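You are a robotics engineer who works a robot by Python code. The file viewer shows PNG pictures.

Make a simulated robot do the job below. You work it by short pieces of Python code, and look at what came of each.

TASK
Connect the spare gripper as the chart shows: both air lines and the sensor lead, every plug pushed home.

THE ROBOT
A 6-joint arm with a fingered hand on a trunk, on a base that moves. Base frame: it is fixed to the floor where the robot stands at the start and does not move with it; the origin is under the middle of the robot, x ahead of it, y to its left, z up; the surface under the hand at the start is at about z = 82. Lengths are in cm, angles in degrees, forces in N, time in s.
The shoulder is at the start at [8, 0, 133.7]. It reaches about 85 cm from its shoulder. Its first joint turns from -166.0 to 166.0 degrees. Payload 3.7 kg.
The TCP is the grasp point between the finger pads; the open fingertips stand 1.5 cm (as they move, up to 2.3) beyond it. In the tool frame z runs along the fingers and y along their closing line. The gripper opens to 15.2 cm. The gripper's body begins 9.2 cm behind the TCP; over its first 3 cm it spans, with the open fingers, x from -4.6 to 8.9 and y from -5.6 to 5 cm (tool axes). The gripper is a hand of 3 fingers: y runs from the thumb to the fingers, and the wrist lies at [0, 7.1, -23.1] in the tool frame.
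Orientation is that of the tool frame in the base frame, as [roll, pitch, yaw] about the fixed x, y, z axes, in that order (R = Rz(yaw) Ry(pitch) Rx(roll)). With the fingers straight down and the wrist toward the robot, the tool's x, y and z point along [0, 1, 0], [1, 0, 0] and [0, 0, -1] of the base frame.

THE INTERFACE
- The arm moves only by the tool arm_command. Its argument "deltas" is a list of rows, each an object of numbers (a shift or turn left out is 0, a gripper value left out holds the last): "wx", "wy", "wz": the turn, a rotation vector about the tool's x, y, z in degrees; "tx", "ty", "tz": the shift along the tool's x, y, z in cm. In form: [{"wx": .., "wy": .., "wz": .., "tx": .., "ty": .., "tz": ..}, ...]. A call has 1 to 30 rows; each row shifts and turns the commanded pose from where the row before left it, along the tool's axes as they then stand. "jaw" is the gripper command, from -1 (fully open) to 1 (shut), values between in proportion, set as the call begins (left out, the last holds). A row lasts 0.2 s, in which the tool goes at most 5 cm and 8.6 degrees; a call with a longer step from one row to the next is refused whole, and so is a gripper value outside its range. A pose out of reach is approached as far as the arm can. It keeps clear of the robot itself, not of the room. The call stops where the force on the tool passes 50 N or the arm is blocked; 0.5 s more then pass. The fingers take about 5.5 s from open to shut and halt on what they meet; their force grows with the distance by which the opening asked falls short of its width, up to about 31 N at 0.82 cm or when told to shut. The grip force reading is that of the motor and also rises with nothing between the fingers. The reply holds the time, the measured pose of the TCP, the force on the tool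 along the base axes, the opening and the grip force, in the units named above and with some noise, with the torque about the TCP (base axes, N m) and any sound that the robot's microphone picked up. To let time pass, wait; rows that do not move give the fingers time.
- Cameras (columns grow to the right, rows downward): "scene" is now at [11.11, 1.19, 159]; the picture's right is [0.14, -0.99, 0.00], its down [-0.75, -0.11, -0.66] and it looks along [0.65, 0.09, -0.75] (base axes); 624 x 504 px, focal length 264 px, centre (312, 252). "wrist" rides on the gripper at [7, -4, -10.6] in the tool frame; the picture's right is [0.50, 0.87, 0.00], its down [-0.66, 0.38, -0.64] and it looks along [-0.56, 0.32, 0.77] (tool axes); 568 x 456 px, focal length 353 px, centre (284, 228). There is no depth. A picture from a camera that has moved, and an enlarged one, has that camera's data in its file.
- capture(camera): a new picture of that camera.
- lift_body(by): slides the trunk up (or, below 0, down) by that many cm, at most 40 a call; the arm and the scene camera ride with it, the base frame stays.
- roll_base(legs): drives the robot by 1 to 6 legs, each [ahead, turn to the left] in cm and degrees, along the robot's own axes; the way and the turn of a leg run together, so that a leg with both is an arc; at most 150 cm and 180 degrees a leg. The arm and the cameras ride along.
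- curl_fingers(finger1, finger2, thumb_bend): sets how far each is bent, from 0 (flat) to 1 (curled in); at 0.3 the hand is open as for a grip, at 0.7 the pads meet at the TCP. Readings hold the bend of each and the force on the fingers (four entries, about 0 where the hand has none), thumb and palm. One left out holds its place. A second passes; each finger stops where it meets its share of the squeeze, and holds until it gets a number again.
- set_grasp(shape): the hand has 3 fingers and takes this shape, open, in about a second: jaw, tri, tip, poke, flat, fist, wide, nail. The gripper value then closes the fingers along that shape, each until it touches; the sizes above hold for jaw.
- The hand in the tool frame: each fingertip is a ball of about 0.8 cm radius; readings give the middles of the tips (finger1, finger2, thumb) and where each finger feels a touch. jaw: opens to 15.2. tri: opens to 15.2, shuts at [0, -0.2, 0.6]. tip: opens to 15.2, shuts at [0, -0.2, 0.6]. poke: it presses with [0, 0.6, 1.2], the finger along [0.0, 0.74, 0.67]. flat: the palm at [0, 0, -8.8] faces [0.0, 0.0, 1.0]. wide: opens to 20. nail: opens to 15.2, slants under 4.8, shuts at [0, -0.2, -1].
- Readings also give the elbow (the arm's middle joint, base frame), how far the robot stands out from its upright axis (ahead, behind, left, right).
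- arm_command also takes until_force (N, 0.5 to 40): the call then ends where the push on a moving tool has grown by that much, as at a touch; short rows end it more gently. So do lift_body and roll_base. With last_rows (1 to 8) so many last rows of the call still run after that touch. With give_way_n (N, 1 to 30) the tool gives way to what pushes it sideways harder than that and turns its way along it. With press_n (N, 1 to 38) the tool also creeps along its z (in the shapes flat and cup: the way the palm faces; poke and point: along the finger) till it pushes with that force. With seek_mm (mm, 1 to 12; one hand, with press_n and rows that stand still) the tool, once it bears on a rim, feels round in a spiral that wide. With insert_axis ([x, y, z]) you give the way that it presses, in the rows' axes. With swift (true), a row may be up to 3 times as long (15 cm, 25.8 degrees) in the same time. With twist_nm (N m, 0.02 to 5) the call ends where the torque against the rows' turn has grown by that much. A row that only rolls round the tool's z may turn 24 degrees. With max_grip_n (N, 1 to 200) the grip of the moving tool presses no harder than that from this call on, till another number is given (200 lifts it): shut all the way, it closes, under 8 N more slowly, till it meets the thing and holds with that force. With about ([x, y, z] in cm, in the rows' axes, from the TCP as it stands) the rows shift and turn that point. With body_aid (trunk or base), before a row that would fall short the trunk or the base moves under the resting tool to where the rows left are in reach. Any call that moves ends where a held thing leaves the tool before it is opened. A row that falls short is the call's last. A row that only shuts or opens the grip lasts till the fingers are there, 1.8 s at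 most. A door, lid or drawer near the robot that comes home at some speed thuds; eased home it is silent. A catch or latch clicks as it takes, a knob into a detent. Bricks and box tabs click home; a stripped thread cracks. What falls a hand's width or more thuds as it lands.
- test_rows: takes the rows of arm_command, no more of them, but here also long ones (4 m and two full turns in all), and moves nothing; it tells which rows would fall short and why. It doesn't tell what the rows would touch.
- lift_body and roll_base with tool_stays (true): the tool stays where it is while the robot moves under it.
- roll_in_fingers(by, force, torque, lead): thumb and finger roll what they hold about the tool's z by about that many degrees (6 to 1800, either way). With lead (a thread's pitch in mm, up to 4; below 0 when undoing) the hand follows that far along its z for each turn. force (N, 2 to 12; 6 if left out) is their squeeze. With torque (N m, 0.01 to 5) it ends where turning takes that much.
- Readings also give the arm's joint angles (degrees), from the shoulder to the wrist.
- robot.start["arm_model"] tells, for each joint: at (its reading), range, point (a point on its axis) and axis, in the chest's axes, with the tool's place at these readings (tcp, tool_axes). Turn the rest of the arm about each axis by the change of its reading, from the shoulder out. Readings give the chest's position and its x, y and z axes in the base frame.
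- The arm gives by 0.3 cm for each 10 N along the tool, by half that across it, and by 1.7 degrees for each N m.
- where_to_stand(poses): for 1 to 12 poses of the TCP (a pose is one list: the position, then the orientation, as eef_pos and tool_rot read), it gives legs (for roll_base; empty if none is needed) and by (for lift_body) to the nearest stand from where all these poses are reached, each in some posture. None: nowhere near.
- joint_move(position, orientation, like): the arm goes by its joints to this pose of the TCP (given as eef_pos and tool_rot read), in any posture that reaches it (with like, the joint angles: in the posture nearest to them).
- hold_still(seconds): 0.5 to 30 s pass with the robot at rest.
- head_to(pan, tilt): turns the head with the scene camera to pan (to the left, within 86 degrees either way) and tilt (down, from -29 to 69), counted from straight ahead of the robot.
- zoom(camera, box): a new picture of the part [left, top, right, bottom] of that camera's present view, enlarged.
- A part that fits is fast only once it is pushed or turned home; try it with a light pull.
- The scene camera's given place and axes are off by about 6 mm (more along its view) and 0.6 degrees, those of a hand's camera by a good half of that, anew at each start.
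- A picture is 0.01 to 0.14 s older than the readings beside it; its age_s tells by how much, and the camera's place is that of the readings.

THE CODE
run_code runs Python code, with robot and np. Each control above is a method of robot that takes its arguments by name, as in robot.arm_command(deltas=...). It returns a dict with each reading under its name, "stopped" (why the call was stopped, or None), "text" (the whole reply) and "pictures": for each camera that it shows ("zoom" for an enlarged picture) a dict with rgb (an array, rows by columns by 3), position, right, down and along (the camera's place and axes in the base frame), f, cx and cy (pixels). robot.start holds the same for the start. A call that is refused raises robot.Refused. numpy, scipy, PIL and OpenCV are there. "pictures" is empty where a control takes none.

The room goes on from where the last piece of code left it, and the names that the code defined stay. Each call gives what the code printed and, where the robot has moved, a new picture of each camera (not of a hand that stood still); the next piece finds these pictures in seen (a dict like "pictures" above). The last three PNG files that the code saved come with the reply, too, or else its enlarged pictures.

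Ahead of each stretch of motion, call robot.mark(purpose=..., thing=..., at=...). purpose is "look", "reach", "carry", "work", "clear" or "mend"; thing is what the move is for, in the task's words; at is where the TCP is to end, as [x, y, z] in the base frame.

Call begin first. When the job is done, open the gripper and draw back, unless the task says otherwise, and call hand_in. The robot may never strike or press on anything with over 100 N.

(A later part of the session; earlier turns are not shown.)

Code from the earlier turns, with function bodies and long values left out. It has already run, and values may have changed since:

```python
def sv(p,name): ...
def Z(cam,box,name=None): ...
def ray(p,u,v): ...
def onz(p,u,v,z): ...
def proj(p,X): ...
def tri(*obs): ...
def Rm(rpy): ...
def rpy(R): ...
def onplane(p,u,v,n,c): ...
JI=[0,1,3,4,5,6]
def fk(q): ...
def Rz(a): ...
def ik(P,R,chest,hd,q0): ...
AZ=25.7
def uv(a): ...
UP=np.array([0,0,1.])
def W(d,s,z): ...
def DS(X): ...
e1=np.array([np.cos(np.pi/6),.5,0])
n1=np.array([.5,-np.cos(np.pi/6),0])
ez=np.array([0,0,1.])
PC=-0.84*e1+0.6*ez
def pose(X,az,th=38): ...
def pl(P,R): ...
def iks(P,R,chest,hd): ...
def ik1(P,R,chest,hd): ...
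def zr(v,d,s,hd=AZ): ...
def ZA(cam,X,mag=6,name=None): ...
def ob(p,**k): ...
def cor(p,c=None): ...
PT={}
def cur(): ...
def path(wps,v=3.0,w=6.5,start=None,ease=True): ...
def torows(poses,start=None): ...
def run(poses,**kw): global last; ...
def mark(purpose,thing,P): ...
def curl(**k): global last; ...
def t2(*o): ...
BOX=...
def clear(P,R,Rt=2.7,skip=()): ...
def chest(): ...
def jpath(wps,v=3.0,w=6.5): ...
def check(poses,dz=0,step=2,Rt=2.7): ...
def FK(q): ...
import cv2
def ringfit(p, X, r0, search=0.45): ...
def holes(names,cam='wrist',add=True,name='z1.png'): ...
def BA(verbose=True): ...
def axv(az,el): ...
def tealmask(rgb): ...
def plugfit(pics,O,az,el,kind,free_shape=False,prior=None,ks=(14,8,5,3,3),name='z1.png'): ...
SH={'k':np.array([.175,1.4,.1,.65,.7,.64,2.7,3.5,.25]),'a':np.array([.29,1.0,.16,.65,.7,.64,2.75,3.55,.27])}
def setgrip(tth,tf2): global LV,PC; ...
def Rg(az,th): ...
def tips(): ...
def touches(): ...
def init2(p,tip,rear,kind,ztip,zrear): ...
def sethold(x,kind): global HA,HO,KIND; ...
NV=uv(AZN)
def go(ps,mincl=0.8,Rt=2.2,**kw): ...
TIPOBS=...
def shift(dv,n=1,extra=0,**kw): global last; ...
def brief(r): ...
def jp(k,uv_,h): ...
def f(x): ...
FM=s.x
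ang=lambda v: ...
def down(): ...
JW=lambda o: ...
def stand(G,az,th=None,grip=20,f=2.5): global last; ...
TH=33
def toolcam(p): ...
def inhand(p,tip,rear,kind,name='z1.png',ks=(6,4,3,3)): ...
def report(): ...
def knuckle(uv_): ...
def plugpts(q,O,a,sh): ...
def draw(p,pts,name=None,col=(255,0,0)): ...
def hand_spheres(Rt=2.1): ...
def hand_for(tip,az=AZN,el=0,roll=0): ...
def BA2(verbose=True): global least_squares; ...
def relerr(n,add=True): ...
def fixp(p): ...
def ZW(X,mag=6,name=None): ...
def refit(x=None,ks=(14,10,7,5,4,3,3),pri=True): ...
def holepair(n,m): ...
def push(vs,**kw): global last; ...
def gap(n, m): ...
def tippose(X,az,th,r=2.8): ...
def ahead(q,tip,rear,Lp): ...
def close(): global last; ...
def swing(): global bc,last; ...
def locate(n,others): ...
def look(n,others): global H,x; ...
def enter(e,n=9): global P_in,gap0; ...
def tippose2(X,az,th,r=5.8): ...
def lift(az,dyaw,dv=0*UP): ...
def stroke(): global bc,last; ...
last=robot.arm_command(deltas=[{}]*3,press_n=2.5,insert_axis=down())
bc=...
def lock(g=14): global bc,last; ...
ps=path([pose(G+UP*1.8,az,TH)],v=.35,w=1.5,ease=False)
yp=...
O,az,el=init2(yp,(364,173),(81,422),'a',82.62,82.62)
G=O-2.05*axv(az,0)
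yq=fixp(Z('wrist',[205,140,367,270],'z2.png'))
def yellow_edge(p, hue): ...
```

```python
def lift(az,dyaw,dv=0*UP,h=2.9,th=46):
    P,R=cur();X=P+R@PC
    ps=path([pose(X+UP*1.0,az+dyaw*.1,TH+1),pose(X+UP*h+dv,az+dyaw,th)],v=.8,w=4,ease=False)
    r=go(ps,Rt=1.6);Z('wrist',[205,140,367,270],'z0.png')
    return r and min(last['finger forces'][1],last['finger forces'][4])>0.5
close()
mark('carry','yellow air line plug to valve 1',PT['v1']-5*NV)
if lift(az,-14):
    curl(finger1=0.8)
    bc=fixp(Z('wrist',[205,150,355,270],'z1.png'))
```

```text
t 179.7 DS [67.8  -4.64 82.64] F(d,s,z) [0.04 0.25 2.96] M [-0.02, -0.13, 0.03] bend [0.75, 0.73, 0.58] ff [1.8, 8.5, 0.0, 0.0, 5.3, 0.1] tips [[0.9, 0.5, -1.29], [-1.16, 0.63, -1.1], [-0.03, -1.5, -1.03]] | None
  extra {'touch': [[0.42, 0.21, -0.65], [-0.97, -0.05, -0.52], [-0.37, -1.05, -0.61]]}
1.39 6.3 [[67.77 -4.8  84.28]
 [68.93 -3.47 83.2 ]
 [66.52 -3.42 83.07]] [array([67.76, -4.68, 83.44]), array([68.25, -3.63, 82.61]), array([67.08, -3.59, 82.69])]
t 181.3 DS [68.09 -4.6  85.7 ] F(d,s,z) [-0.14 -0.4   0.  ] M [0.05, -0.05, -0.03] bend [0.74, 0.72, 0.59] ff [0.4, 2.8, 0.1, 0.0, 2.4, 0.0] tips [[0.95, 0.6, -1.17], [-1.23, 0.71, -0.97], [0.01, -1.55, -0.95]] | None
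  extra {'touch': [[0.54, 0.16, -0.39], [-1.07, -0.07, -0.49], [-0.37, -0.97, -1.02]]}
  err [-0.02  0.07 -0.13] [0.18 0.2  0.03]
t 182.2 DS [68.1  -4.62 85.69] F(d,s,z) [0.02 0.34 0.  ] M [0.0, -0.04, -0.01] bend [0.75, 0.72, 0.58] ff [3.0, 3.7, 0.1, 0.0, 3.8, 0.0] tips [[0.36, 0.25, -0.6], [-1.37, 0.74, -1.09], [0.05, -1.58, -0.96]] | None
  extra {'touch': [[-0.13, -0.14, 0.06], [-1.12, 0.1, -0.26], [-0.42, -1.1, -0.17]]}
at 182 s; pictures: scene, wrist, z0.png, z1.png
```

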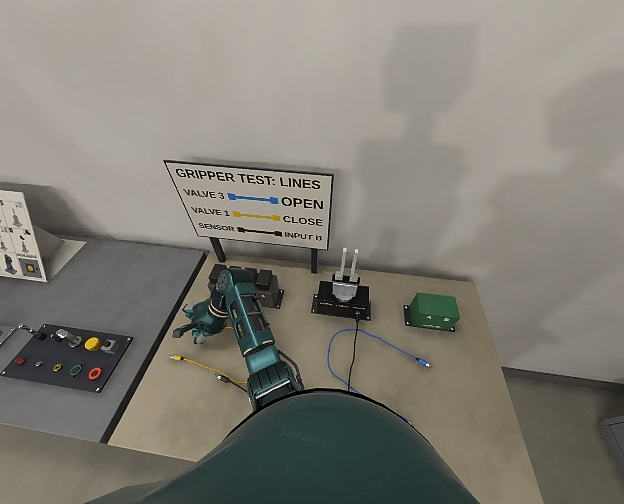

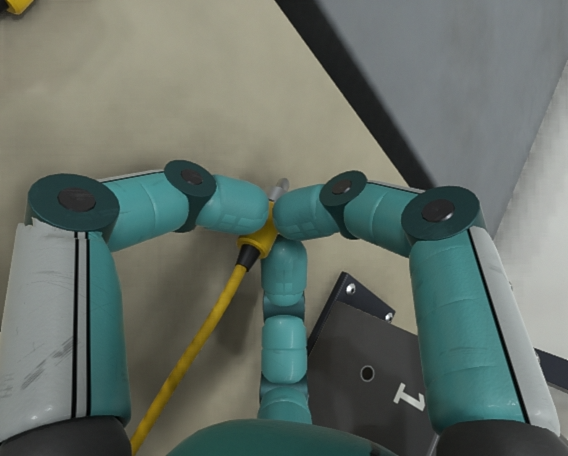

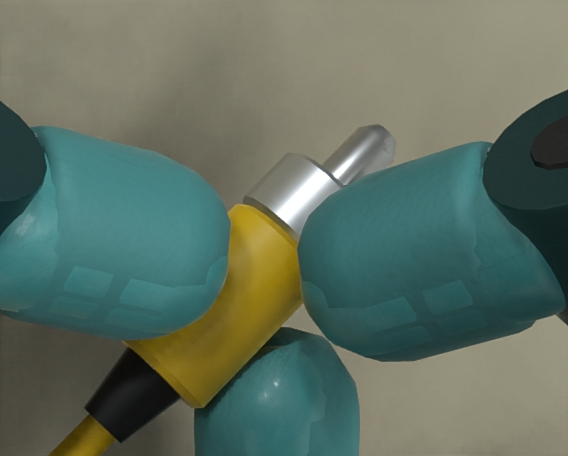

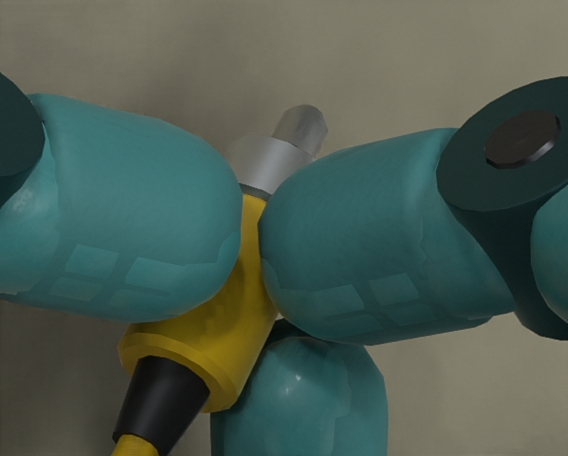

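```python
x=inhand(bc,(309,114),(134,446),'a',name='z0.png',ks=(7,5,4,3));knuckle((343,186))
Up=np.cross(HA,n1)
for nm,pts in (('touch',last['touch']),('tips',last['fingertips'])):
    print(nm,[np.round([(np.array(t)-HO)@HA,(np.array(t)-HO)@n1,(np.array(t)-HO)@Up],2) for t in pts])
```

```text
len 4.68 theta 65.9
plug [68.19 -5.29 84.74] az-AZ 78.6 el -17.6 n 63 rms 0.97 
in hand [-0.16 -0.17  1.15] [0.4  0.19 0.9 ]
theta 63.9 yaw 2.0 lat -0.03 face ahead of pinch 2.19
J3 [ 2.63 -1.29] face ahead of J3 centre 0.94 of tip centre 1.28
touch [array([-0.96, -0.01,  0.51]), array([-1.59, -0.72, -0.01]), array([-1.46,  0.67, -0.04])]
tips [array([-1.28, -0.11,  1.36]), array([-2.32, -1.39,  0.45]), array([-2.07,  1.32,  0.46])]
at 182 s; pictures: z0.png
```

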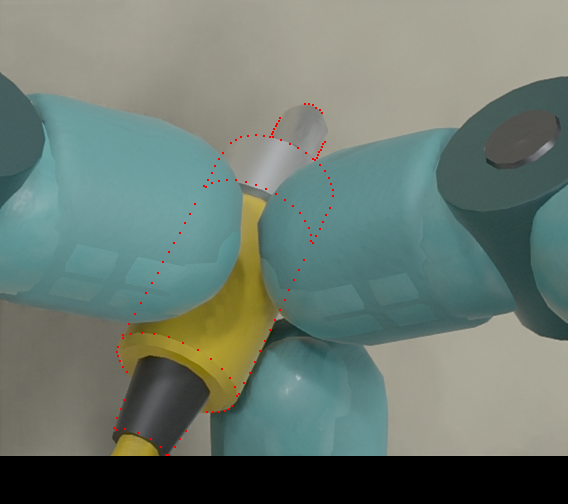

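```python
import inspect
print(last['text'])
p=robot.capture(camera='wrist'); 
from PIL import Image
Image.fromarray(p['pictures']['wrist']['rgb']).save('w.png')
yp=fixp(Z('wrist',[205,140,367,270]))
```

```text
time: 182.2
eef_pos: [59.36, 33.69, 85.69]
tool_rot: [152.6, -38.9, 141.9]
wrist_force: [0.0, 0.6, 0.2]
mean force: [0.17, -0.3, 0.0]
moment: [0.0, -0.04, -0.01]
width: 0.36
gripper_force: 5.2
shape: fingers
bend: [0.75, 0.72, 0.58]
finger forces: [3.0, 3.7, 0.1, 0.0, 3.8, 0.0]
fingertips: [[0.36, 0.25, -0.6], [-1.37, 0.74, -1.09], [0.05, -1.58, -0.96]]
touch: [[-0.13, -0.14, 0.06], [-1.12, 0.1, -0.26], [-0.42, -1.1, -0.17]]
joint angles: [-33.6, 25.1, 0.0, 76.7, 41.6, -106.9, 13.5]
elbow: [54.67, -1.69, 102.1]
trunk travel left (down, up): [-67.6, 16.4]
robot x, y, heading: [38.66, -20.55, 25.6]
stands out: [50.8, 26.8, 41.7, 30.4]
chest position: [38.59, -20.1, 131.56]
chest axes: [[0.9022, 0.4313, -0.0001], [-0.4313, 0.9022, -0.0001], [0.0, 0.0002, 1.0]]
head pan, tilt: [8.2, 48.8]
at 183 s; pictures: w.png
```

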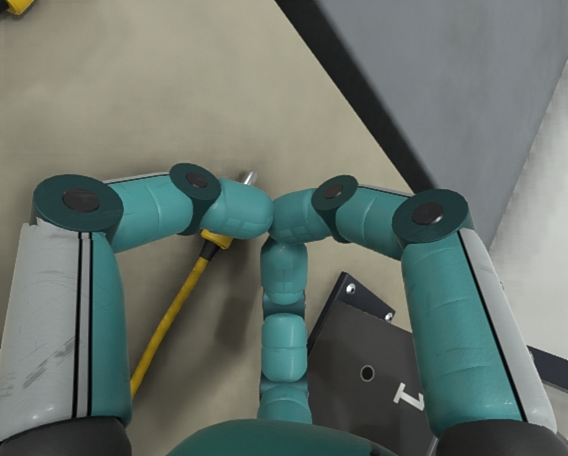

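```python
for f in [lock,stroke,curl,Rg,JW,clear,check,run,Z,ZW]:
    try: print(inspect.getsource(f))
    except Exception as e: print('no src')
print(PC,n1,e1,ez,TH,SH)
p=robot.capture(camera='scene'); 
Image.fromarray(p['pictures']['scene']['rgb']).save('s.png')
print(p['text'])
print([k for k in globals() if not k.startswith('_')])
```

```text
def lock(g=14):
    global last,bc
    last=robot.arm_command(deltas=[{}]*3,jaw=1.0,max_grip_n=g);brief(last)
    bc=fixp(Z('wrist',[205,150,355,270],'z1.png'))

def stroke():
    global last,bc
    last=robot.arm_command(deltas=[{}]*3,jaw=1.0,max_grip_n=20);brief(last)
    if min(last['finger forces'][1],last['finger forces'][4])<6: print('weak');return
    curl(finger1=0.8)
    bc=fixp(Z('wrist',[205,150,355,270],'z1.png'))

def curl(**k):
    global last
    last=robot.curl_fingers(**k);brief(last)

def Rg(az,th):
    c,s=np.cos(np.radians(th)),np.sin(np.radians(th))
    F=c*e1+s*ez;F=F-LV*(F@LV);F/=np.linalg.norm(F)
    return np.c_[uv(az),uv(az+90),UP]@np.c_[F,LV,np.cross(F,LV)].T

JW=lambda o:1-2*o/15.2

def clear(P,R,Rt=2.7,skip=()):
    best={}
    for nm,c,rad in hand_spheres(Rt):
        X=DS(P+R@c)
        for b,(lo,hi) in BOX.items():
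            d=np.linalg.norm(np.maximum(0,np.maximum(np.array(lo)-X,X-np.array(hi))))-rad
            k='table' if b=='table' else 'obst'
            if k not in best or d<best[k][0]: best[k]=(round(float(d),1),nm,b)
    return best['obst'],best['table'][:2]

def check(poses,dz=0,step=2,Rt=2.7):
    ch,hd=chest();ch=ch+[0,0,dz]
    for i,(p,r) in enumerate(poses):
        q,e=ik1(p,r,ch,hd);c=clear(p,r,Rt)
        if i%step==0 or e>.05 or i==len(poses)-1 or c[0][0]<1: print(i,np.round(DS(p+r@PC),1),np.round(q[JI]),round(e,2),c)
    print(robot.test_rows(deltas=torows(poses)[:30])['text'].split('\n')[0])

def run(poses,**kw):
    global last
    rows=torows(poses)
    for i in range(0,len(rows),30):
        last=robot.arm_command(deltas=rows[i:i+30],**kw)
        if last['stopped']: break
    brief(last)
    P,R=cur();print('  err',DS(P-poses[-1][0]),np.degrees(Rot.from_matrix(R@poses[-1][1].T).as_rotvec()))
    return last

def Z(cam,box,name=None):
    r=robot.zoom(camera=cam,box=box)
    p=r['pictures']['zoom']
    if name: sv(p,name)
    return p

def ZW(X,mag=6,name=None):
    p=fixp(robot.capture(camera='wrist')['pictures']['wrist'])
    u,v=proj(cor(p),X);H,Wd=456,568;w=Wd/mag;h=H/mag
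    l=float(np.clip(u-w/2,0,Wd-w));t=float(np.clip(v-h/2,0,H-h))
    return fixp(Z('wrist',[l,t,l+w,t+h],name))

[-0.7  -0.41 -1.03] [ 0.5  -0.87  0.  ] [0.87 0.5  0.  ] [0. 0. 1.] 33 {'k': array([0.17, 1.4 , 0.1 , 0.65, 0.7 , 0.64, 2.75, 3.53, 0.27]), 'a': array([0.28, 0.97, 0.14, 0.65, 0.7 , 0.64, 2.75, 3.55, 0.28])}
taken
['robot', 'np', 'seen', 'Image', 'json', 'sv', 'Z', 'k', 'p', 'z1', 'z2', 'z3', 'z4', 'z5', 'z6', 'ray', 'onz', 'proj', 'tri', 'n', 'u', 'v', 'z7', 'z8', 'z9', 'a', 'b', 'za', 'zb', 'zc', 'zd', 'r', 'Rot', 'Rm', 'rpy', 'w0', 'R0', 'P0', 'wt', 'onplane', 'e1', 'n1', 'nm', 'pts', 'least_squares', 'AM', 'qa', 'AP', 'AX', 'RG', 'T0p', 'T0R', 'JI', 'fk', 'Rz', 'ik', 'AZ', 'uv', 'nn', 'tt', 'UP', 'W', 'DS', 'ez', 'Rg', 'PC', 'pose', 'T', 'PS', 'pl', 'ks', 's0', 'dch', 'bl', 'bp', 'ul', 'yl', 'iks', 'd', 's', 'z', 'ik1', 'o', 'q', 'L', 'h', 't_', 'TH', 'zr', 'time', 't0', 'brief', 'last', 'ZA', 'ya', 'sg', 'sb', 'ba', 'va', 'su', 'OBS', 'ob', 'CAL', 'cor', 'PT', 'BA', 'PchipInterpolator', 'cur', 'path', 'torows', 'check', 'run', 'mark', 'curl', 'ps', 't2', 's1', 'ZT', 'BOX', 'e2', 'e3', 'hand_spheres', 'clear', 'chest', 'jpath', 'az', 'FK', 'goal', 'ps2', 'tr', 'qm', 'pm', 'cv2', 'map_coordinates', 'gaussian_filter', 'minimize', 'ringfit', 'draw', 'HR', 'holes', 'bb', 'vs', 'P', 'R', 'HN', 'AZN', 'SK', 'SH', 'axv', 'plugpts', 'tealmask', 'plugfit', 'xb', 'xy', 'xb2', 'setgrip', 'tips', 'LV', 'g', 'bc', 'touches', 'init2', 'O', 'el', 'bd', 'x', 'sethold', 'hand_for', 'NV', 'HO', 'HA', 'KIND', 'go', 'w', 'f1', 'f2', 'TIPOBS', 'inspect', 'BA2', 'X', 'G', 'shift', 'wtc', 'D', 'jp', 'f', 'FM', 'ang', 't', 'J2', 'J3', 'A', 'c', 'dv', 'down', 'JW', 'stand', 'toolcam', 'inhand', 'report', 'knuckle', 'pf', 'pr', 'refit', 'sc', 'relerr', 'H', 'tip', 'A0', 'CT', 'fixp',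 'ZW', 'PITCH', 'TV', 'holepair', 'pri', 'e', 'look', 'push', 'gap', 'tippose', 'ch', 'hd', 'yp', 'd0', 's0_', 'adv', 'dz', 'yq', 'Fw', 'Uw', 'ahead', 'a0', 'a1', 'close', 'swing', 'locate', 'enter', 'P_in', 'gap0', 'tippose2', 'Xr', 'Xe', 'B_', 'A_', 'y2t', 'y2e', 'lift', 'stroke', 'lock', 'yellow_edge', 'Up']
at 183 s; pictures: s.png
```

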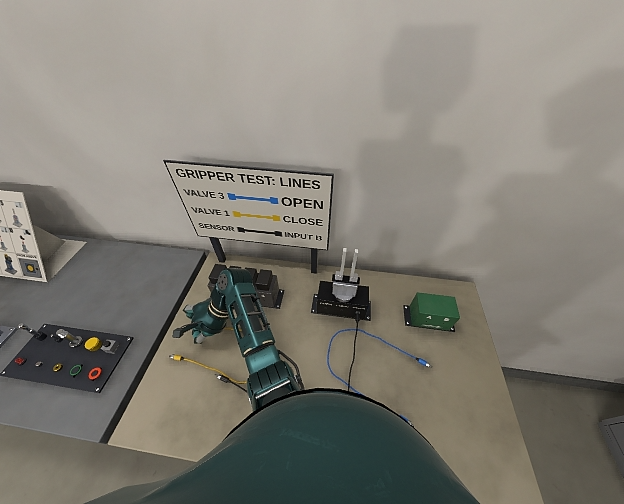

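```python
print(FM); print(TIPOBS); print(BOX); print(LV)
last=robot.hold_still(seconds=0.5); print(last['text'])
yp=fixp(Z('wrist',[160,150,322,280],'z0.png'))
```

```text
[  3.59 -10.03   6.12   3.42   2.24   0.78   0.78]
[({'position': array([59.23, 17.48, 98.24]), 'right': array([0.52, 0.63, 0.58]), 'down': array([ 0.49, -0.78,  0.39]), 'along': array([ 0.7 ,  0.08, -0.71]), 'f': 1669.9, 'cx': 397.6, 'cy': 322.7, 'age_s': 0.111}, array([67.63, 19.05, 88.11]), array([331., 205.]), array([8., 8.])), ({'position': array([59.23, 17.48, 98.24]), 'right': array([0.52, 0.63, 0.58]), 'down': array([ 0.49, -0.78,  0.39]), 'along': array([ 0.7 ,  0.08, -0.71]), 'f': 1669.9, 'cx': 397.6, 'cy': 322.7, 'age_s': 0.111}, array([69.36, 18.82, 87.74]), array([398., 340.]), array([ 8., 25.]))]
{'valve': ([76.9, -3.4, 80], [84.2, 16.4, 90.5]), 'sol': ([77.6, -2.4, 80], [83.2, 15.4, 93.9]), 'gblock': ([76.6, 29.8, 80], [83.6, 45, 90.3]), 'gbody': ([77.2, 33.8, 80], [83, 41, 99]), 'gfing': ([79, 34.5, 80], [81, 40, 109.6]), 'ibox': ([76.4, 58.8, 80], [83.6, 70, 90.1]), 'chart': ([91, -12, 80], [95, 32, 123]), 'table': ([37, -100, 60], [120, 82, 82.0])}
[ 0.5  -0.87  0.  ]
time: 183.0
eef_pos: [59.35, 33.69, 85.71]
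tool_rot: [152.6, -38.9, 141.9]
wrist_force: [0.2, 0.0, -0.2]
mean force: [-0.21, 0.21, 0.16]
moment: [0.0, 0.02, 0.03]
width: 0.0
gripper_force: 0.2
shape: fingers
bend: [0.77, 0.73, 0.59]
finger forces: [0.0, 0.0, 0.0, 0.0, 0.0, 0.1]
fingertips: [[-0.24, -0.08, -0.51], [-1.17, 0.68, -1.11], [0.0, -1.41, -0.95]]
joint angles: [-33.6, 25.1, 0.0, 76.7, 41.6, -106.9, 13.5]
elbow: [54.67, -1.69, 102.1]
trunk travel left (down, up): [-67.6, 16.4]
robot x, y, heading: [38.66, -20.55, 25.6]
stands out: [50.8, 26.8, 41.2, 30.4]
chest position: [38.58, -20.12, 131.56]
chest axes: [[0.9022, 0.4313, 0.0], [-0.4313, 0.9022, -0.0001], [0.0, 0.0001, 1.0]]
head pan, tilt: [8.2, 48.8]
at 183 s; pictures: scene, wrist, z0.png
```

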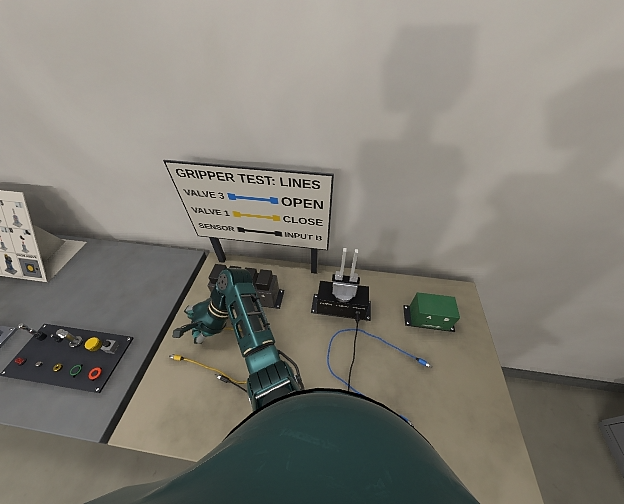

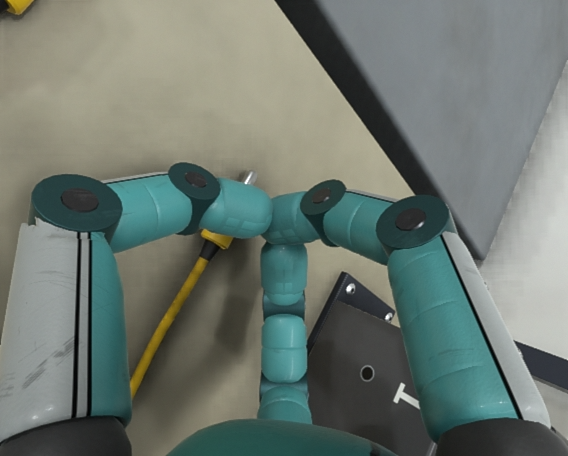

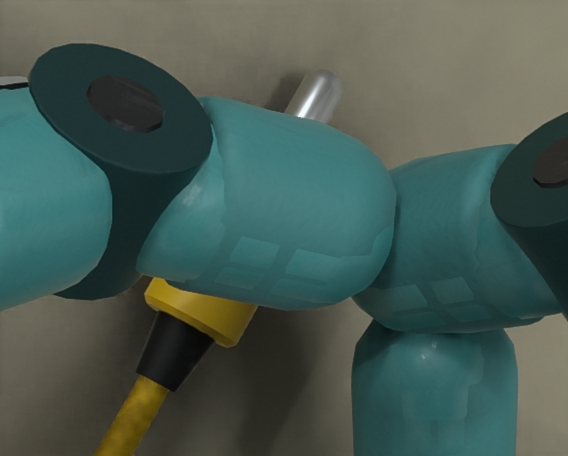

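```python
O,az,el=init2(yp,(323,78),(157,383),'a',82.62,82.62);print(DS(O),az-AZ)
G=O-2.15*axv(az,0);print(DS(G))
mark('mend','yellow air line plug',pose(G+UP*.62,az,TH)[0])
curl(finger1=0.7)
```

```text
len 4.426120099096095
[67.79 -5.1  82.62] 91.78444173401611
[67.86 -2.95 82.62]
t 184.1 DS [68.09 -4.62 85.7 ] F(d,s,z) [ 0.07 -0.09  0.09] M [0.02, -0.03, 0.0] bend [0.71, 0.74, 0.59] ff [0.0, 0.0, 0.1, 0.1, 0.0, 0.0] tips [[0.61, 0.41, 0.44], [-0.99, 0.6, -1.16], [0.03, -1.28, -1.07]] | None
at 184 s; pictures: scene, wrist
```

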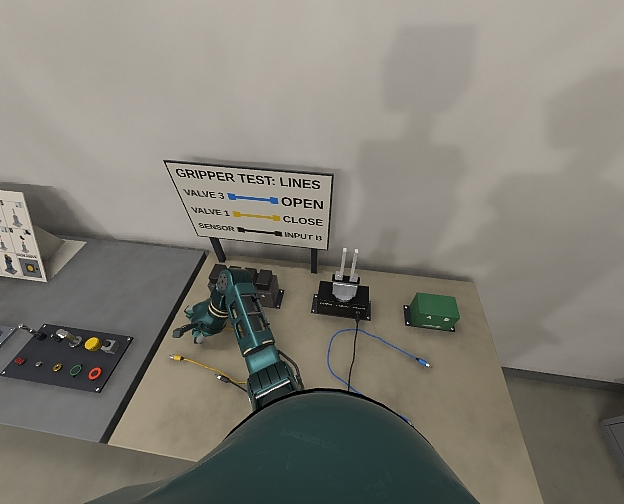

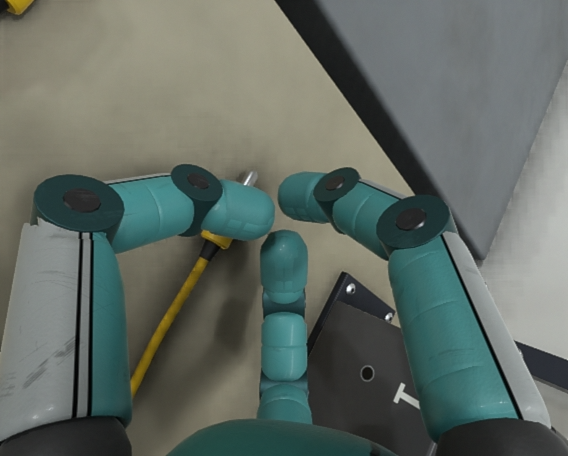

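```python
ps=path([pose(G+UP*1.8,az,TH)],v=.8,w=4)
check(ps,Rt=2.0)
```

```text
0 [67.8 -3.3 85.7] [ -34.   26.   76.   41. -108.   13.] 0.0 ((3.6, 'f2J2', 'valve'), (2.2, 'f2J3'))
2 [67.8 -3.2 85.2] [ -35.   30.   70.   37. -112.   10.] 0.0 ((3.2, 'f2J2', 'valve'), (1.8, 'thJ3'))
4 [67.8 -3.  84.8] [ -36.   34.   63.   33. -115.    6.] 0.0 ((2.8, 'f2J2', 'valve'), (1.5, 'thJ3'))
5 [67.9 -3.  84.6] [ -36.   36.   59.   31. -115.    4.] 0.19 ((2.6, 'f2J2', 'valve'), (1.3, 'f2J3'))
6 [67.9 -3.  84.5] [ -36.   37.   57.   30. -115.    3.] 0.29 ((2.5, 'f2J2', 'valve'), (1.2, 'thJ3'))
7 [67.9 -3.  84.4] [ -37.   38.   56.   29. -115.    2.] 0.33 ((2.5, 'f2J2', 'valve'), (1.2, 'f2J3'))
every row is in reach
at 184 s; pictures: scene, wrist
```

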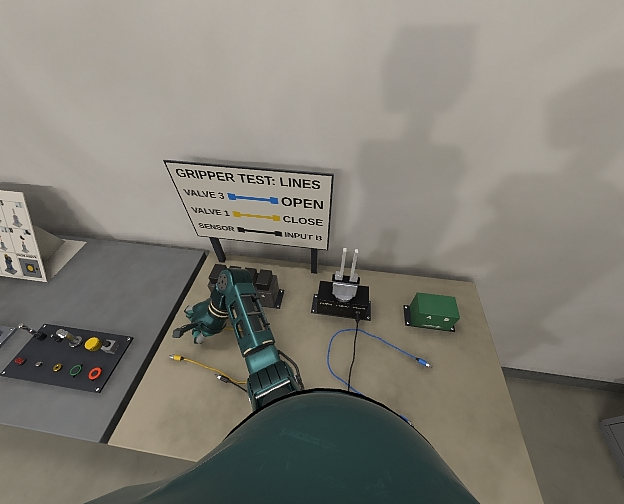

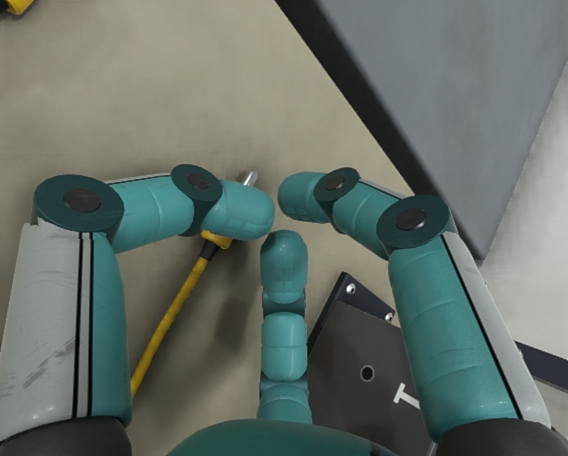

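```python
ch,hd=chest()
for dz in (-4,-2,0,2,4,6):
    for da in (0,-4):
        q,e=ik1(*pose(G+UP*.3,az+da,TH),ch+[0,0,dz],hd);print(dz,da,np.round(q[JI]),round(e,2))
```

```text
-4 0 [ -36.   40.   55.   30. -115.    3.] 2.0
-4 -4 [ -37.   36.   62.   32. -115.    9.] 1.74
-2 0 [ -37.   38.   56.   29. -115.    2.] 0.67
-2 -4 [ -37.   36.   60.   31. -115.    7.] 0.43
0 0 [ -37.   38.   53.   28. -113.    1.] 0.0
0 -4 [ -37.   36.   57.   30. -112.    5.] 0.0
2 0 [ -37.   39.   47.   27. -108.   -2.] 0.0
2 -4 [ -37.   37.   51.   29. -108.    3.] 0.0
4 0 [ -37.   41.   39.   27. -103.   -5.] 0.0
4 -4 [ -37.   38.   44.   28. -103.   -0.] 0.0
6 0 [-37.  44.  26.  26. -95.  -9.] 0.0
6 -4 [-37.  41.  34.  28. -97.  -4.] 0.0
at 184 s; pictures: none, as the robot has not moved
```

```python
ps=path([pose(G+UP*1.8,az-3,TH+1)],v=.8,w=4)
go(ps,Rt=2.0,jaw=JW(2.5))
yp=fixp(Z('wrist',[195,125,357,255],'z0.png'))
```

```text
t 185.9 DS [67.92 -4.3  84.01] F(d,s,z) [0.54 0.26 0.1 ] M [0.0, 0.0, 0.03] bend [0.7, 0.7, 0.55] ff [0.0, 0.1, 0.1, 0.0, 0.1, 0.0] tips [[1.83, 1.06, -0.98], [-1.89, 1.02, -1.11], [-0.05, -2.11, -1.01]] | None
  err [ 0.04 -0.1  -0.01] [ 0.04  0.13 -0.12]
at 186 s; pictures: scene, wrist, z0.png
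```

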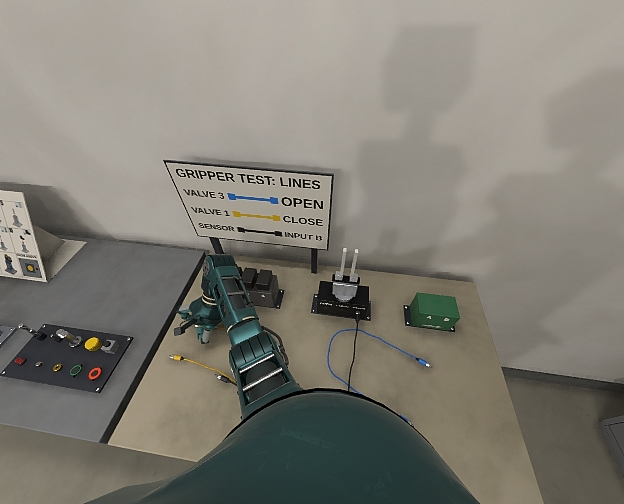

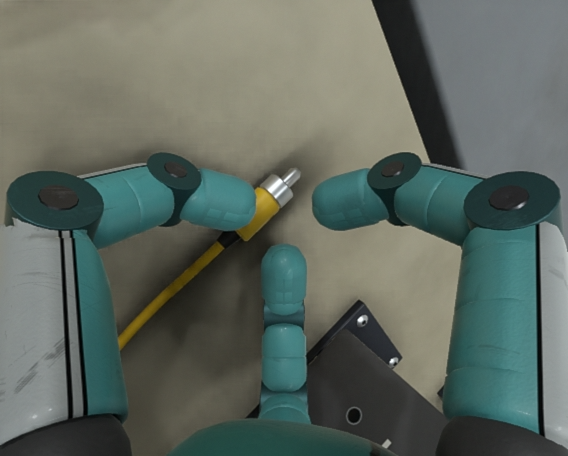

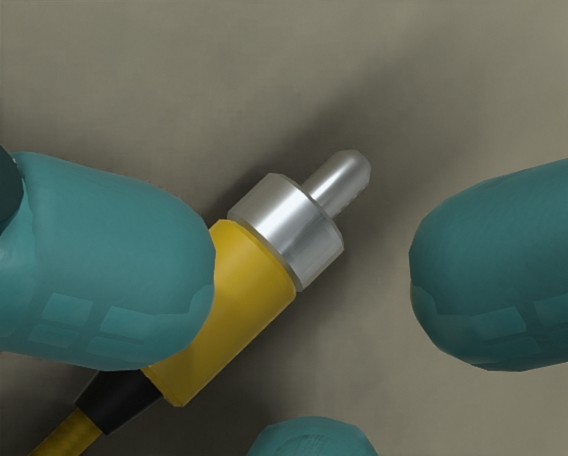

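```python
O,az,el=init2(yp,(362,157),(89,419),'a',82.62,82.62);print(DS(O),az-AZ)
G=O-2.15*axv(az,0);print(DS(G))
stand(G,az)
Z('wrist',[205,140,367,270],'z0.png');
```

```text
len 4.508508577773751
[67.77 -5.23 82.62] 90.36513629078814
[67.79 -3.08 82.62]
t 187.9 DS [67.79 -4.32 82.62] F(d,s,z) [-0.22  0.    1.35] M [-0.07, -0.02, -0.05] bend [0.7, 0.7, 0.55] ff [0.1, 1.2, 0.0, 0.0, 1.4, 0.0] tips [[1.83, 1.06, -0.98], [-1.89, 1.02, -1.11], [-0.05, -2.11, -1.01]] | None
  extra {'touch': [None, [-4.13, 1.87, -0.76], [-0.36, -4.52, -0.85]]}
[[67.78 -5.57 84.59]
 [69.62 -2.78 82.95]
 [65.99 -2.84 82.87]] [None, array([71.49, -1.71, 81.84]), array([64.07, -1.68, 81.94])]
at 188 s; pictures: scene, wrist, z0.png
```

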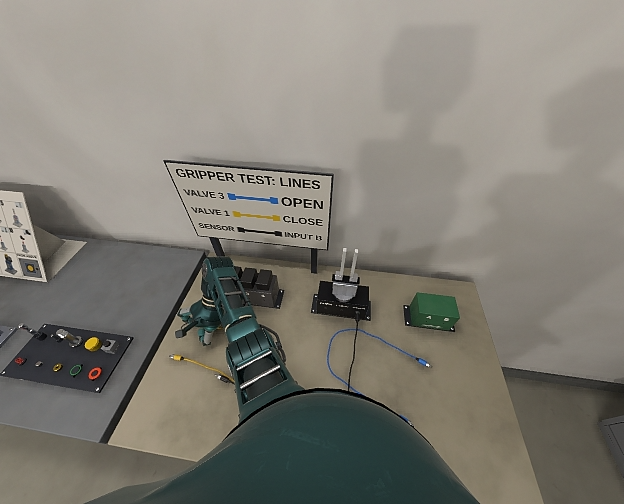

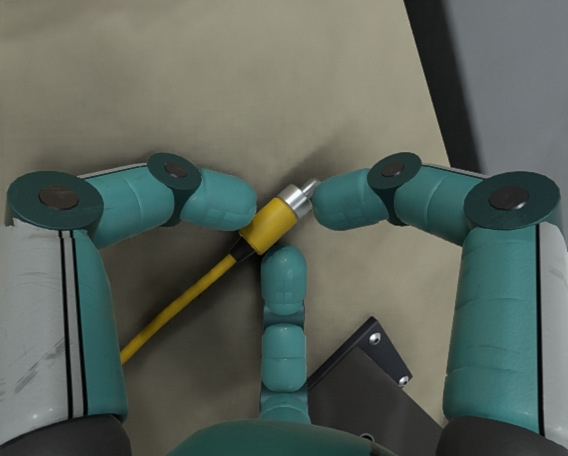

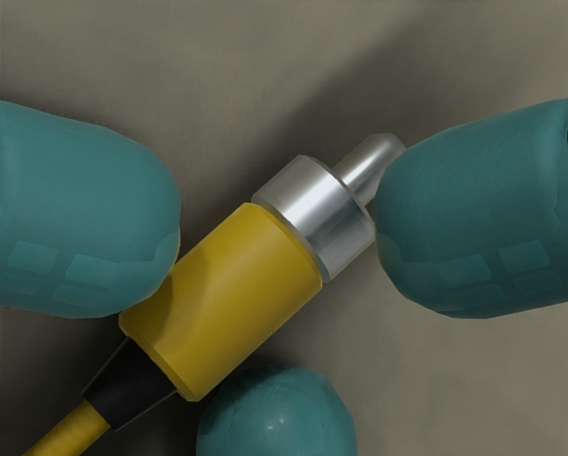

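```python
close()
mark('carry','yellow air line plug',PT['v1']-4*NV)
if min(last['finger forces'][1],last['finger forces'][4])>1:
    ok=lift(az,-16,h=2.4,th=50);print(ok)
    if ok:
        last=robot.arm_command(deltas=[{}]*3,jaw=1.0,max_grip_n=20);brief(last)
        bc=fixp(Z('wrist',[205,150,355,270],'z1.png'))
```

```text
t 189.6 DS [67.85 -4.19 82.55] F(d,s,z) [ 0.1  -0.03  2.97] M [0.0, -0.13, -0.03] bend [0.74, 0.73, 0.58] ff [2.7, 9.2, 0.1, 0.0, 6.3, 0.1] tips [[1.04, 0.6, -1.23], [-1.31, 0.71, -1.15], [0.04, -1.52, -1.01]] | None
  extra {'touch': [[0.53, 0.19, -0.51], [-0.98, -0.06, -0.37], [-0.49, -0.94, -0.45]]}
1.41 7.1 [[67.83 -4.54 84.23]
 [69.13 -2.92 83.1 ]
 [66.52 -3.02 83.  ]] [array([67.74, -4.38, 83.28]), array([68.3 , -3.26, 82.39]), array([67.29, -3.19, 82.44])]
t 191.4 DS [68.23 -4.11 85.28] F(d,s,z) [ 0.76  0.03 -0.3 ] M [-0.01, 0.0, 0.0] bend [0.74, 0.72, 0.59] ff [0.1, 2.7, 0.0, 0.0, 2.7, 0.0] tips [[1.04, 0.6, -1.23], [-1.33, 0.77, -0.98], [0.04, -1.52, -1.01]] | None
  extra {'touch': [None, [-1.08, 0.06, -0.52], [-0.55, -0.95, -0.59]]}
  err [ 0.02  0.11 -0.06] [-0.15  0.04  0.03]
True
t 192.4 DS [68.23 -4.15 85.24] F(d,s,z) [-0.22  0.13 -0.16] M [0.01, -0.02, -0.03] bend [0.74, 0.72, 0.59] ff [9.0, 10.8, 0.0, 0.0, 11.1, 0.0] tips [[1.04, 0.6, -1.23], [-1.24, 0.7, -0.95], [0.01, -1.41, -1.0]] | None
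  extra {'touch': [[0.36, 0.34, -0.47], [-1.12, 0.16, -0.32], [-0.56, -1.03, -0.32]]}
at 192 s; pictures: scene, wrist, z0.png, z1.png
```

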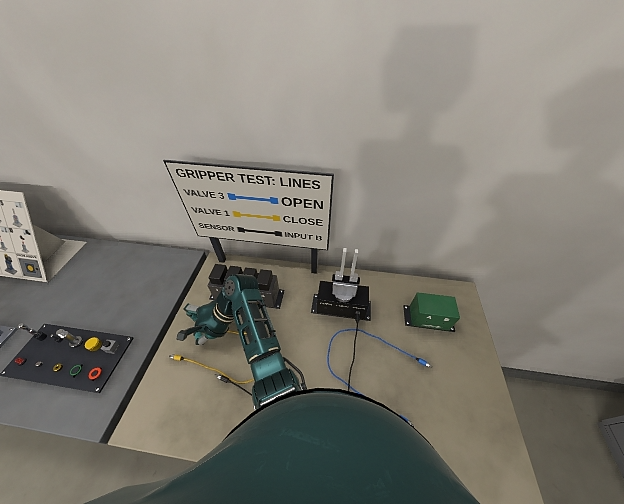

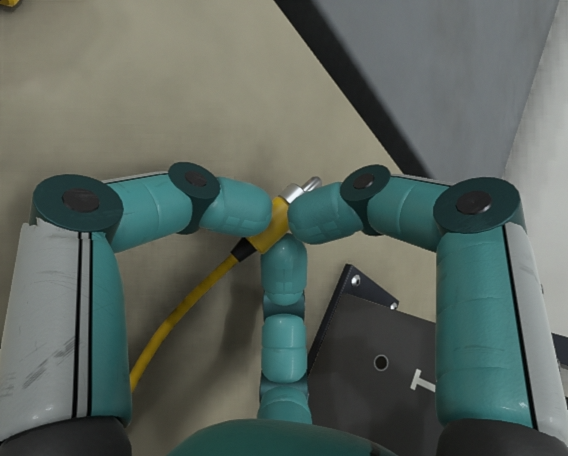

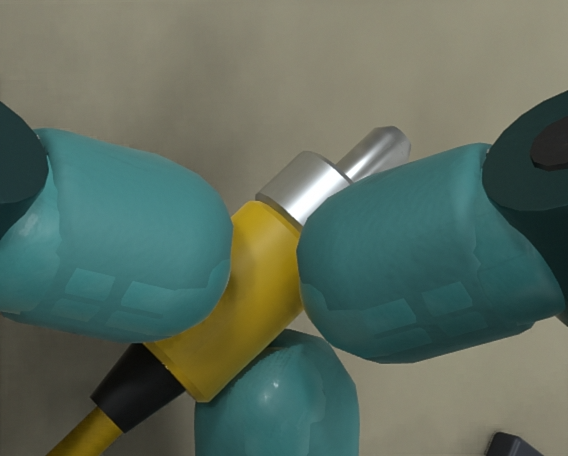

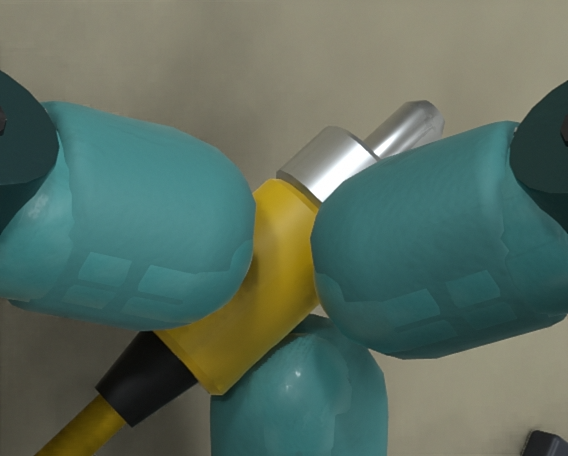

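```python
curl(finger1=0.76)
bc=fixp(Z('wrist',[205,150,355,270],'z1.png'))
```

```text
t 193.4 DS [68.24 -4.15 85.24] F(d,s,z) [ 0.03  0.21 -0.45] M [-0.04, -0.04, -0.01] bend [0.75, 0.72, 0.59] ff [5.3, 11.8, 0.0, 0.0, 12.0, 0.1] tips [[0.51, 0.29, -0.68], [-1.24, 0.86, -0.89], [0.01, -1.41, -0.91]] | None
  extra {'touch': [[-0.01, 0.09, 0.04], [-1.08, 0.11, -0.31], [-0.49, -0.89, -0.36]]}
at 193 s; pictures: scene, wrist, z1.png
```

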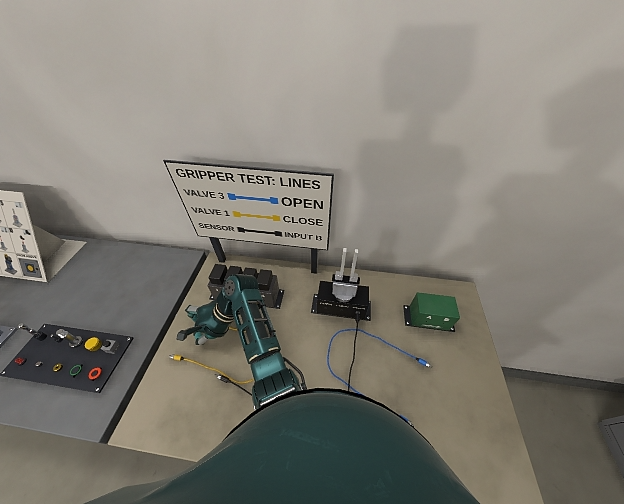

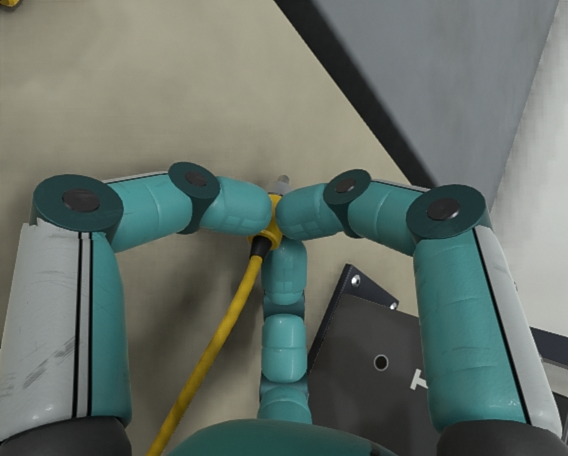

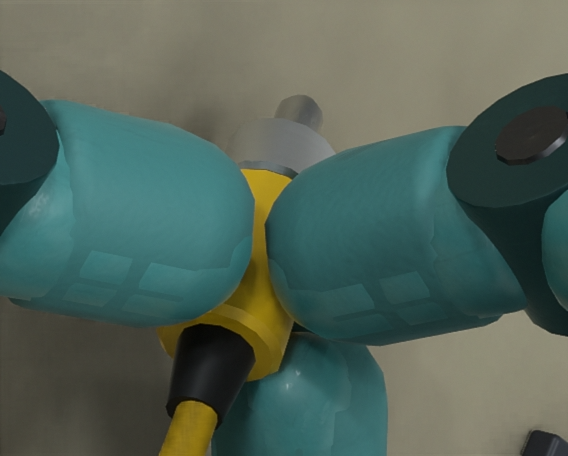

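```python
x=inhand(bc,(300,106),(192,411),'a')
knuckle((347,187))
tch=np.array(last['touch'][0]);print('top nail behind face',(HO-tch)@HA)
for t in last['fingertips']:
    v=np.array(t)-HO;v-=HA*(v@HA);print(np.round(v@np.cross(HA,n1),2),np.round(v@n1,2))
```

```text
len 4.6 theta 75.2
plug [68.57 -5.17 84.04] az-AZ 76.1 el -23.7 n 50 rms 0.78 
in hand [-0.22 -0.07  1.6 ] [0.25 0.12 0.96]
theta 73.7 yaw 1.4 lat -0.02 face ahead of pinch 2.52
J3 [ 2.74 -1.44] face ahead of J3 centre 2.08 of tip centre 1.96
top nail behind face 1.4230881605161751
1.42 0.1
0.3 -1.25
0.25 1.34
at 193 s; pictures: z1.png
```

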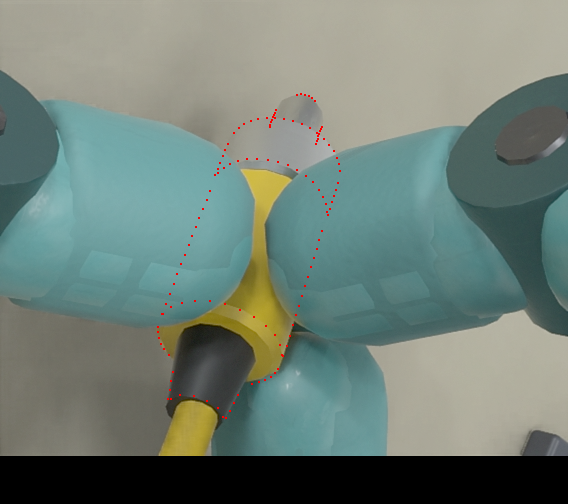

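```python
g=hand_for(PT['v1']-2*NV)
ps=path([g]);check(ps,Rt=1.6)
ps2=jpath([g]);check(ps2,Rt=1.6)
```

```text
0 [68.  -2.8 85.3] [ -32.   20.   81.   43. -101.   14.] 0.0 ((4.3, 'f2J2', 'valve'), (1.8, 'thJ3'))
2 [68.6 -2.4 85.5] [-34.  14.  89.  42. -91.  22.] 0.0 ((4.9, 'f2J2', 'valve'), (1.9, 'thJ3'))
4 [69.1 -2.  85.7] [-37.   9.  95.  37. -79.  31.] 0.0 ((5.1, 'f2J3', 'valve'), (1.9, 'thJ3'))
6 [69.6 -1.7 85.9] [-42.   6.  98.  30. -67.  42.] 0.0 ((5.1, 'f2J3', 'valve'), (2.1, 'thJ3'))
8 [70.2 -1.3 86.2] [-48.   4.  98.  18. -54.  57.] 0.0 ((5.0, 'f1J3', 'valve'), (2.2, 'thJ2'))
10 [70.7 -0.9 86.4] [-54.   4.  95.   1. -45.  77.] 0.0 ((4.6, 'f1J3', 'valve'), (2.2, 'thJ2'))
12 [71.2 -0.6 86.5] [-58.   6.  90. -19. -41. 100.] 0.0 ((4.2, 'f1J3', 'valve'), (2.4, 'thJ2'))
14 [71.3 -0.5 86.6] [-60.   7.  88. -26. -41. 108.] 0.0 ((4.1, 'f1J3', 'valve'), (2.4, 'f2J2'))
every row is in reach
0 [68.2 -2.7 84.6] [ -33.   22.   79.   42. -102.   14.] 0.0 ((4.0, 'f2J2', 'valve'), (1.2, 'thJ3'))
2 [69.7 -1.9 82.4] [-36.  20.  80.  34. -95.  25.] 0.0 ((3.7, 'f2J2', 'valve'), (-1.0, 'thJ3'))
4 [71.  -0.8 80.9] [-39.  18.  81.  26. -88.  36.] 0.0 ((3.1, 'f2J3', 'valve'), (-1.1, 'thJ2'))
6 [72.2  0.4 80.3] [-43.  17.  82.  17. -80.  48.] 0.0 ((2.5, 'f1J3', 'valve'), (-1.1, 'thJ2'))
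8 [73.1  1.3 80.7] [-46.  15.  83.   8. -72.  61.] 0.0 ((1.6, 'f1J3', 'valve'), (-1.1, 'thmid'))
10 [73.4  1.8 81.9] [-50.  13.  84.  -2. -63.  75.] 0.0 ((1.3, 'f1J3', 'valve'), (-1.1, 'thJ2'))
12 [73.   1.4 83.9] [-54.  10.  86. -13. -53.  90.] 0.0 ((2.0, 'f1J3', 'valve'), (-0.8, 'thJ2'))
14 [71.9  0.1 85.9] [-58.   8.  87. -23. -44. 104.] 0.0 ((3.5, 'f1J3', 'valve'), (1.5, 'thJ2'))
16 [71.3 -0.5 86.6] [-60.   7.  88. -26. -41. 108.] 0.0 ((4.1, 'f1J3', 'valve'), (2.4, 'f2J2'))
every row is in reach
at 194 s; pictures: scene, wrist
```

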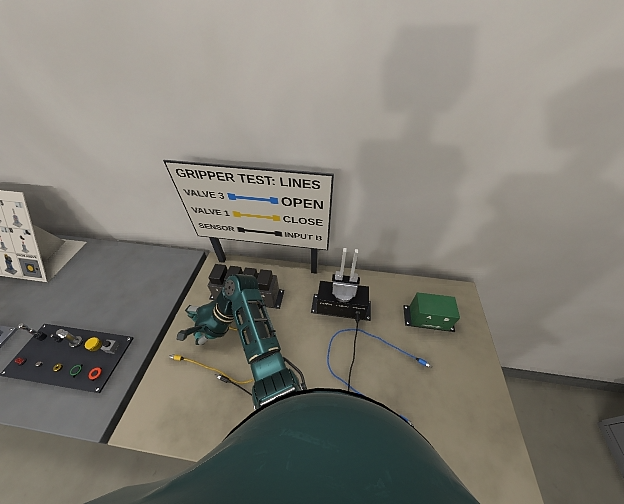

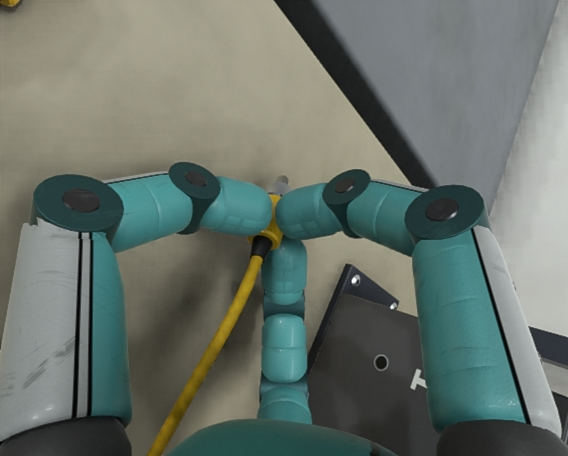

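```python
mark('carry','yellow air line plug',g[0])
go(ps,Rt=1.6)
e=look('v1',['v2'])
```

```text
t 197.1 DS [72.36 -0.6  86.97] F(d,s,z) [ 0.08 -0.63 -0.3 ] M [0.07, 0.02, 0.0] bend [0.75, 0.72, 0.59] ff [4.6, 12.9, 0.0, 0.1, 12.7, 0.0] tips [[0.35, 0.31, -0.58], [-1.24, 0.86, -0.89], [0.05, -1.44, -1.01]] | None
  extra {'touch': [[-0.15, -0.05, -0.05], [-1.12, 0.16, -0.46], [-0.47, -0.94, -0.35]]}
  err [-0.2  -0.16 -0.13] [-0.24  0.14 -0.3 ]
  v1 [-0.05 -0.16  0.36] 52
  v2 [-0.16 -0.11  0.34] 0
hole [76.91 -0.5  86.32] res [-0.8  0.3 -0.6  0.   0.   0.   0.  -0.   0.6] sd [0.12 0.01 0.06]
plug [73.78 -0.49 86.15] az-AZ -0.3 el -3.4 n 60 rms 1.09 
in hand [-0.37 -0.12  1.6 ] [0.2  0.1  0.97]
theta 76.9 yaw 0.9 lat -0.06 face ahead of pinch 2.55
hole - tip (fwd,right,up) [2.16 0.01 0.23]
at 197 s; pictures: scene, wrist, z1.png
```

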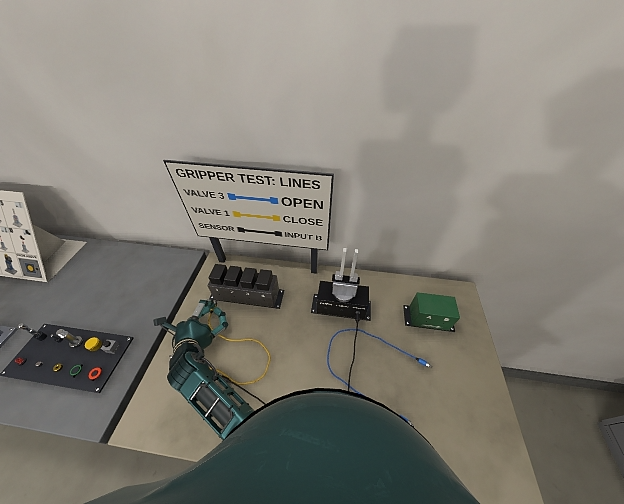

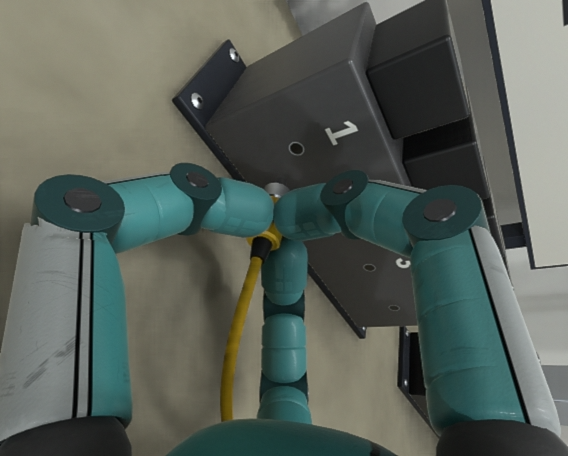

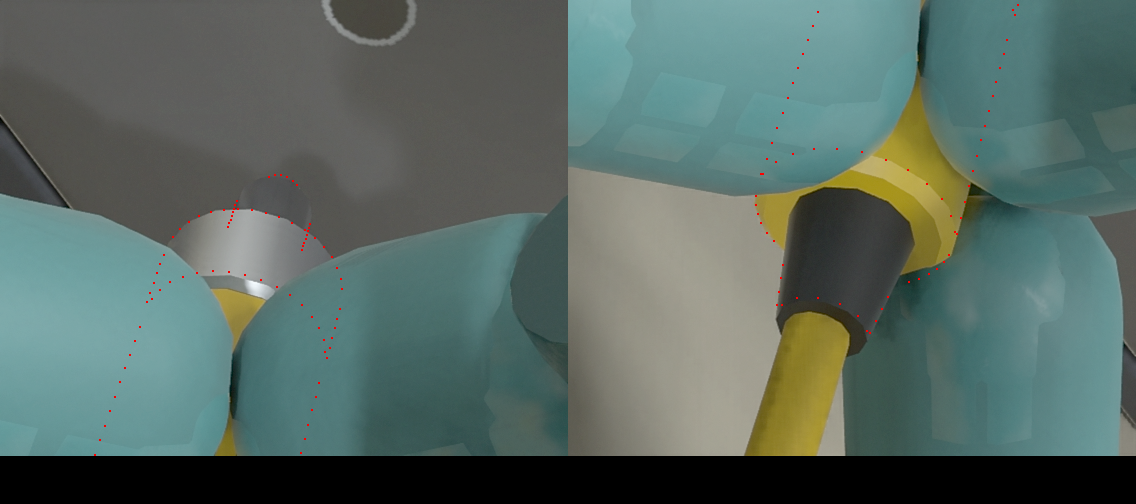

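```python
H=locate('v1',['v3','v4'])
g=hand_for(H-0.4*NV);mark('work','yellow air line plug into valve 1',g[0]+1.3*NV)
print(clear(*g,1.6))
run(path([g],v=.5,w=2,ease=False))
e=look('v1',['v3'])
```

```text
v1 [-0.05 -0.16  0.36] 54
  v3 [ 0.04 -0.1   0.37] 39
  v4 [ 0.1  -0.09  0.37] 36
hole [76.74 -0.59 86.42] res [-1.9  0.4 -0.1 -0.4 -0.2 -3.  -0.2 -0.1 -0.3  0.9  1.2 -0.7 -1.3] sd [0.06 0.01 0.03]
((3.0, 'f1J3', 'valve'), (2.2, 'f2J2'))
t 198.4 DS [74.12 -0.51 87.27] F(d,s,z) [ 0.02  1.12 -0.5 ] M [0.0, -0.02, 0.03] bend [0.74, 0.75, 0.94] ff [0.0, 0.1, 0.0, 0.1, 0.0, 0.0] tips [[0.18, 0.13, -0.16], [-0.91, 0.52, -1.32], [-0.02, -1.0, -1.15]] | None
  err [0.23 0.16 0.11] [0.09 0.21 0.22]
  v1 [-0.02  0.12  0.35] 44
  v3 [-0.09  0.18  0.36] 43
hole [76.86 -0.5  86.63] res [-1.   0.2  1.2  0.5  0.2 -1.1 -0.1  0.2  0.1 -0.3] sd [0.07 0.01 0.03]
plug [75.94 -0.48 86.58] az-AZ -0.1 el -8.9 n 5 rms 0.76 
in hand [-0.23 -0.11  1.93] [0.07 0.04 1.  ]
theta 85.6 yaw 0.1 lat 0.0 face ahead of pinch 3.18
hole - tip (fwd,right,up) [-0.04 -0.02  0.21]
at 199 s; pictures: scene, wrist, z1.png
```

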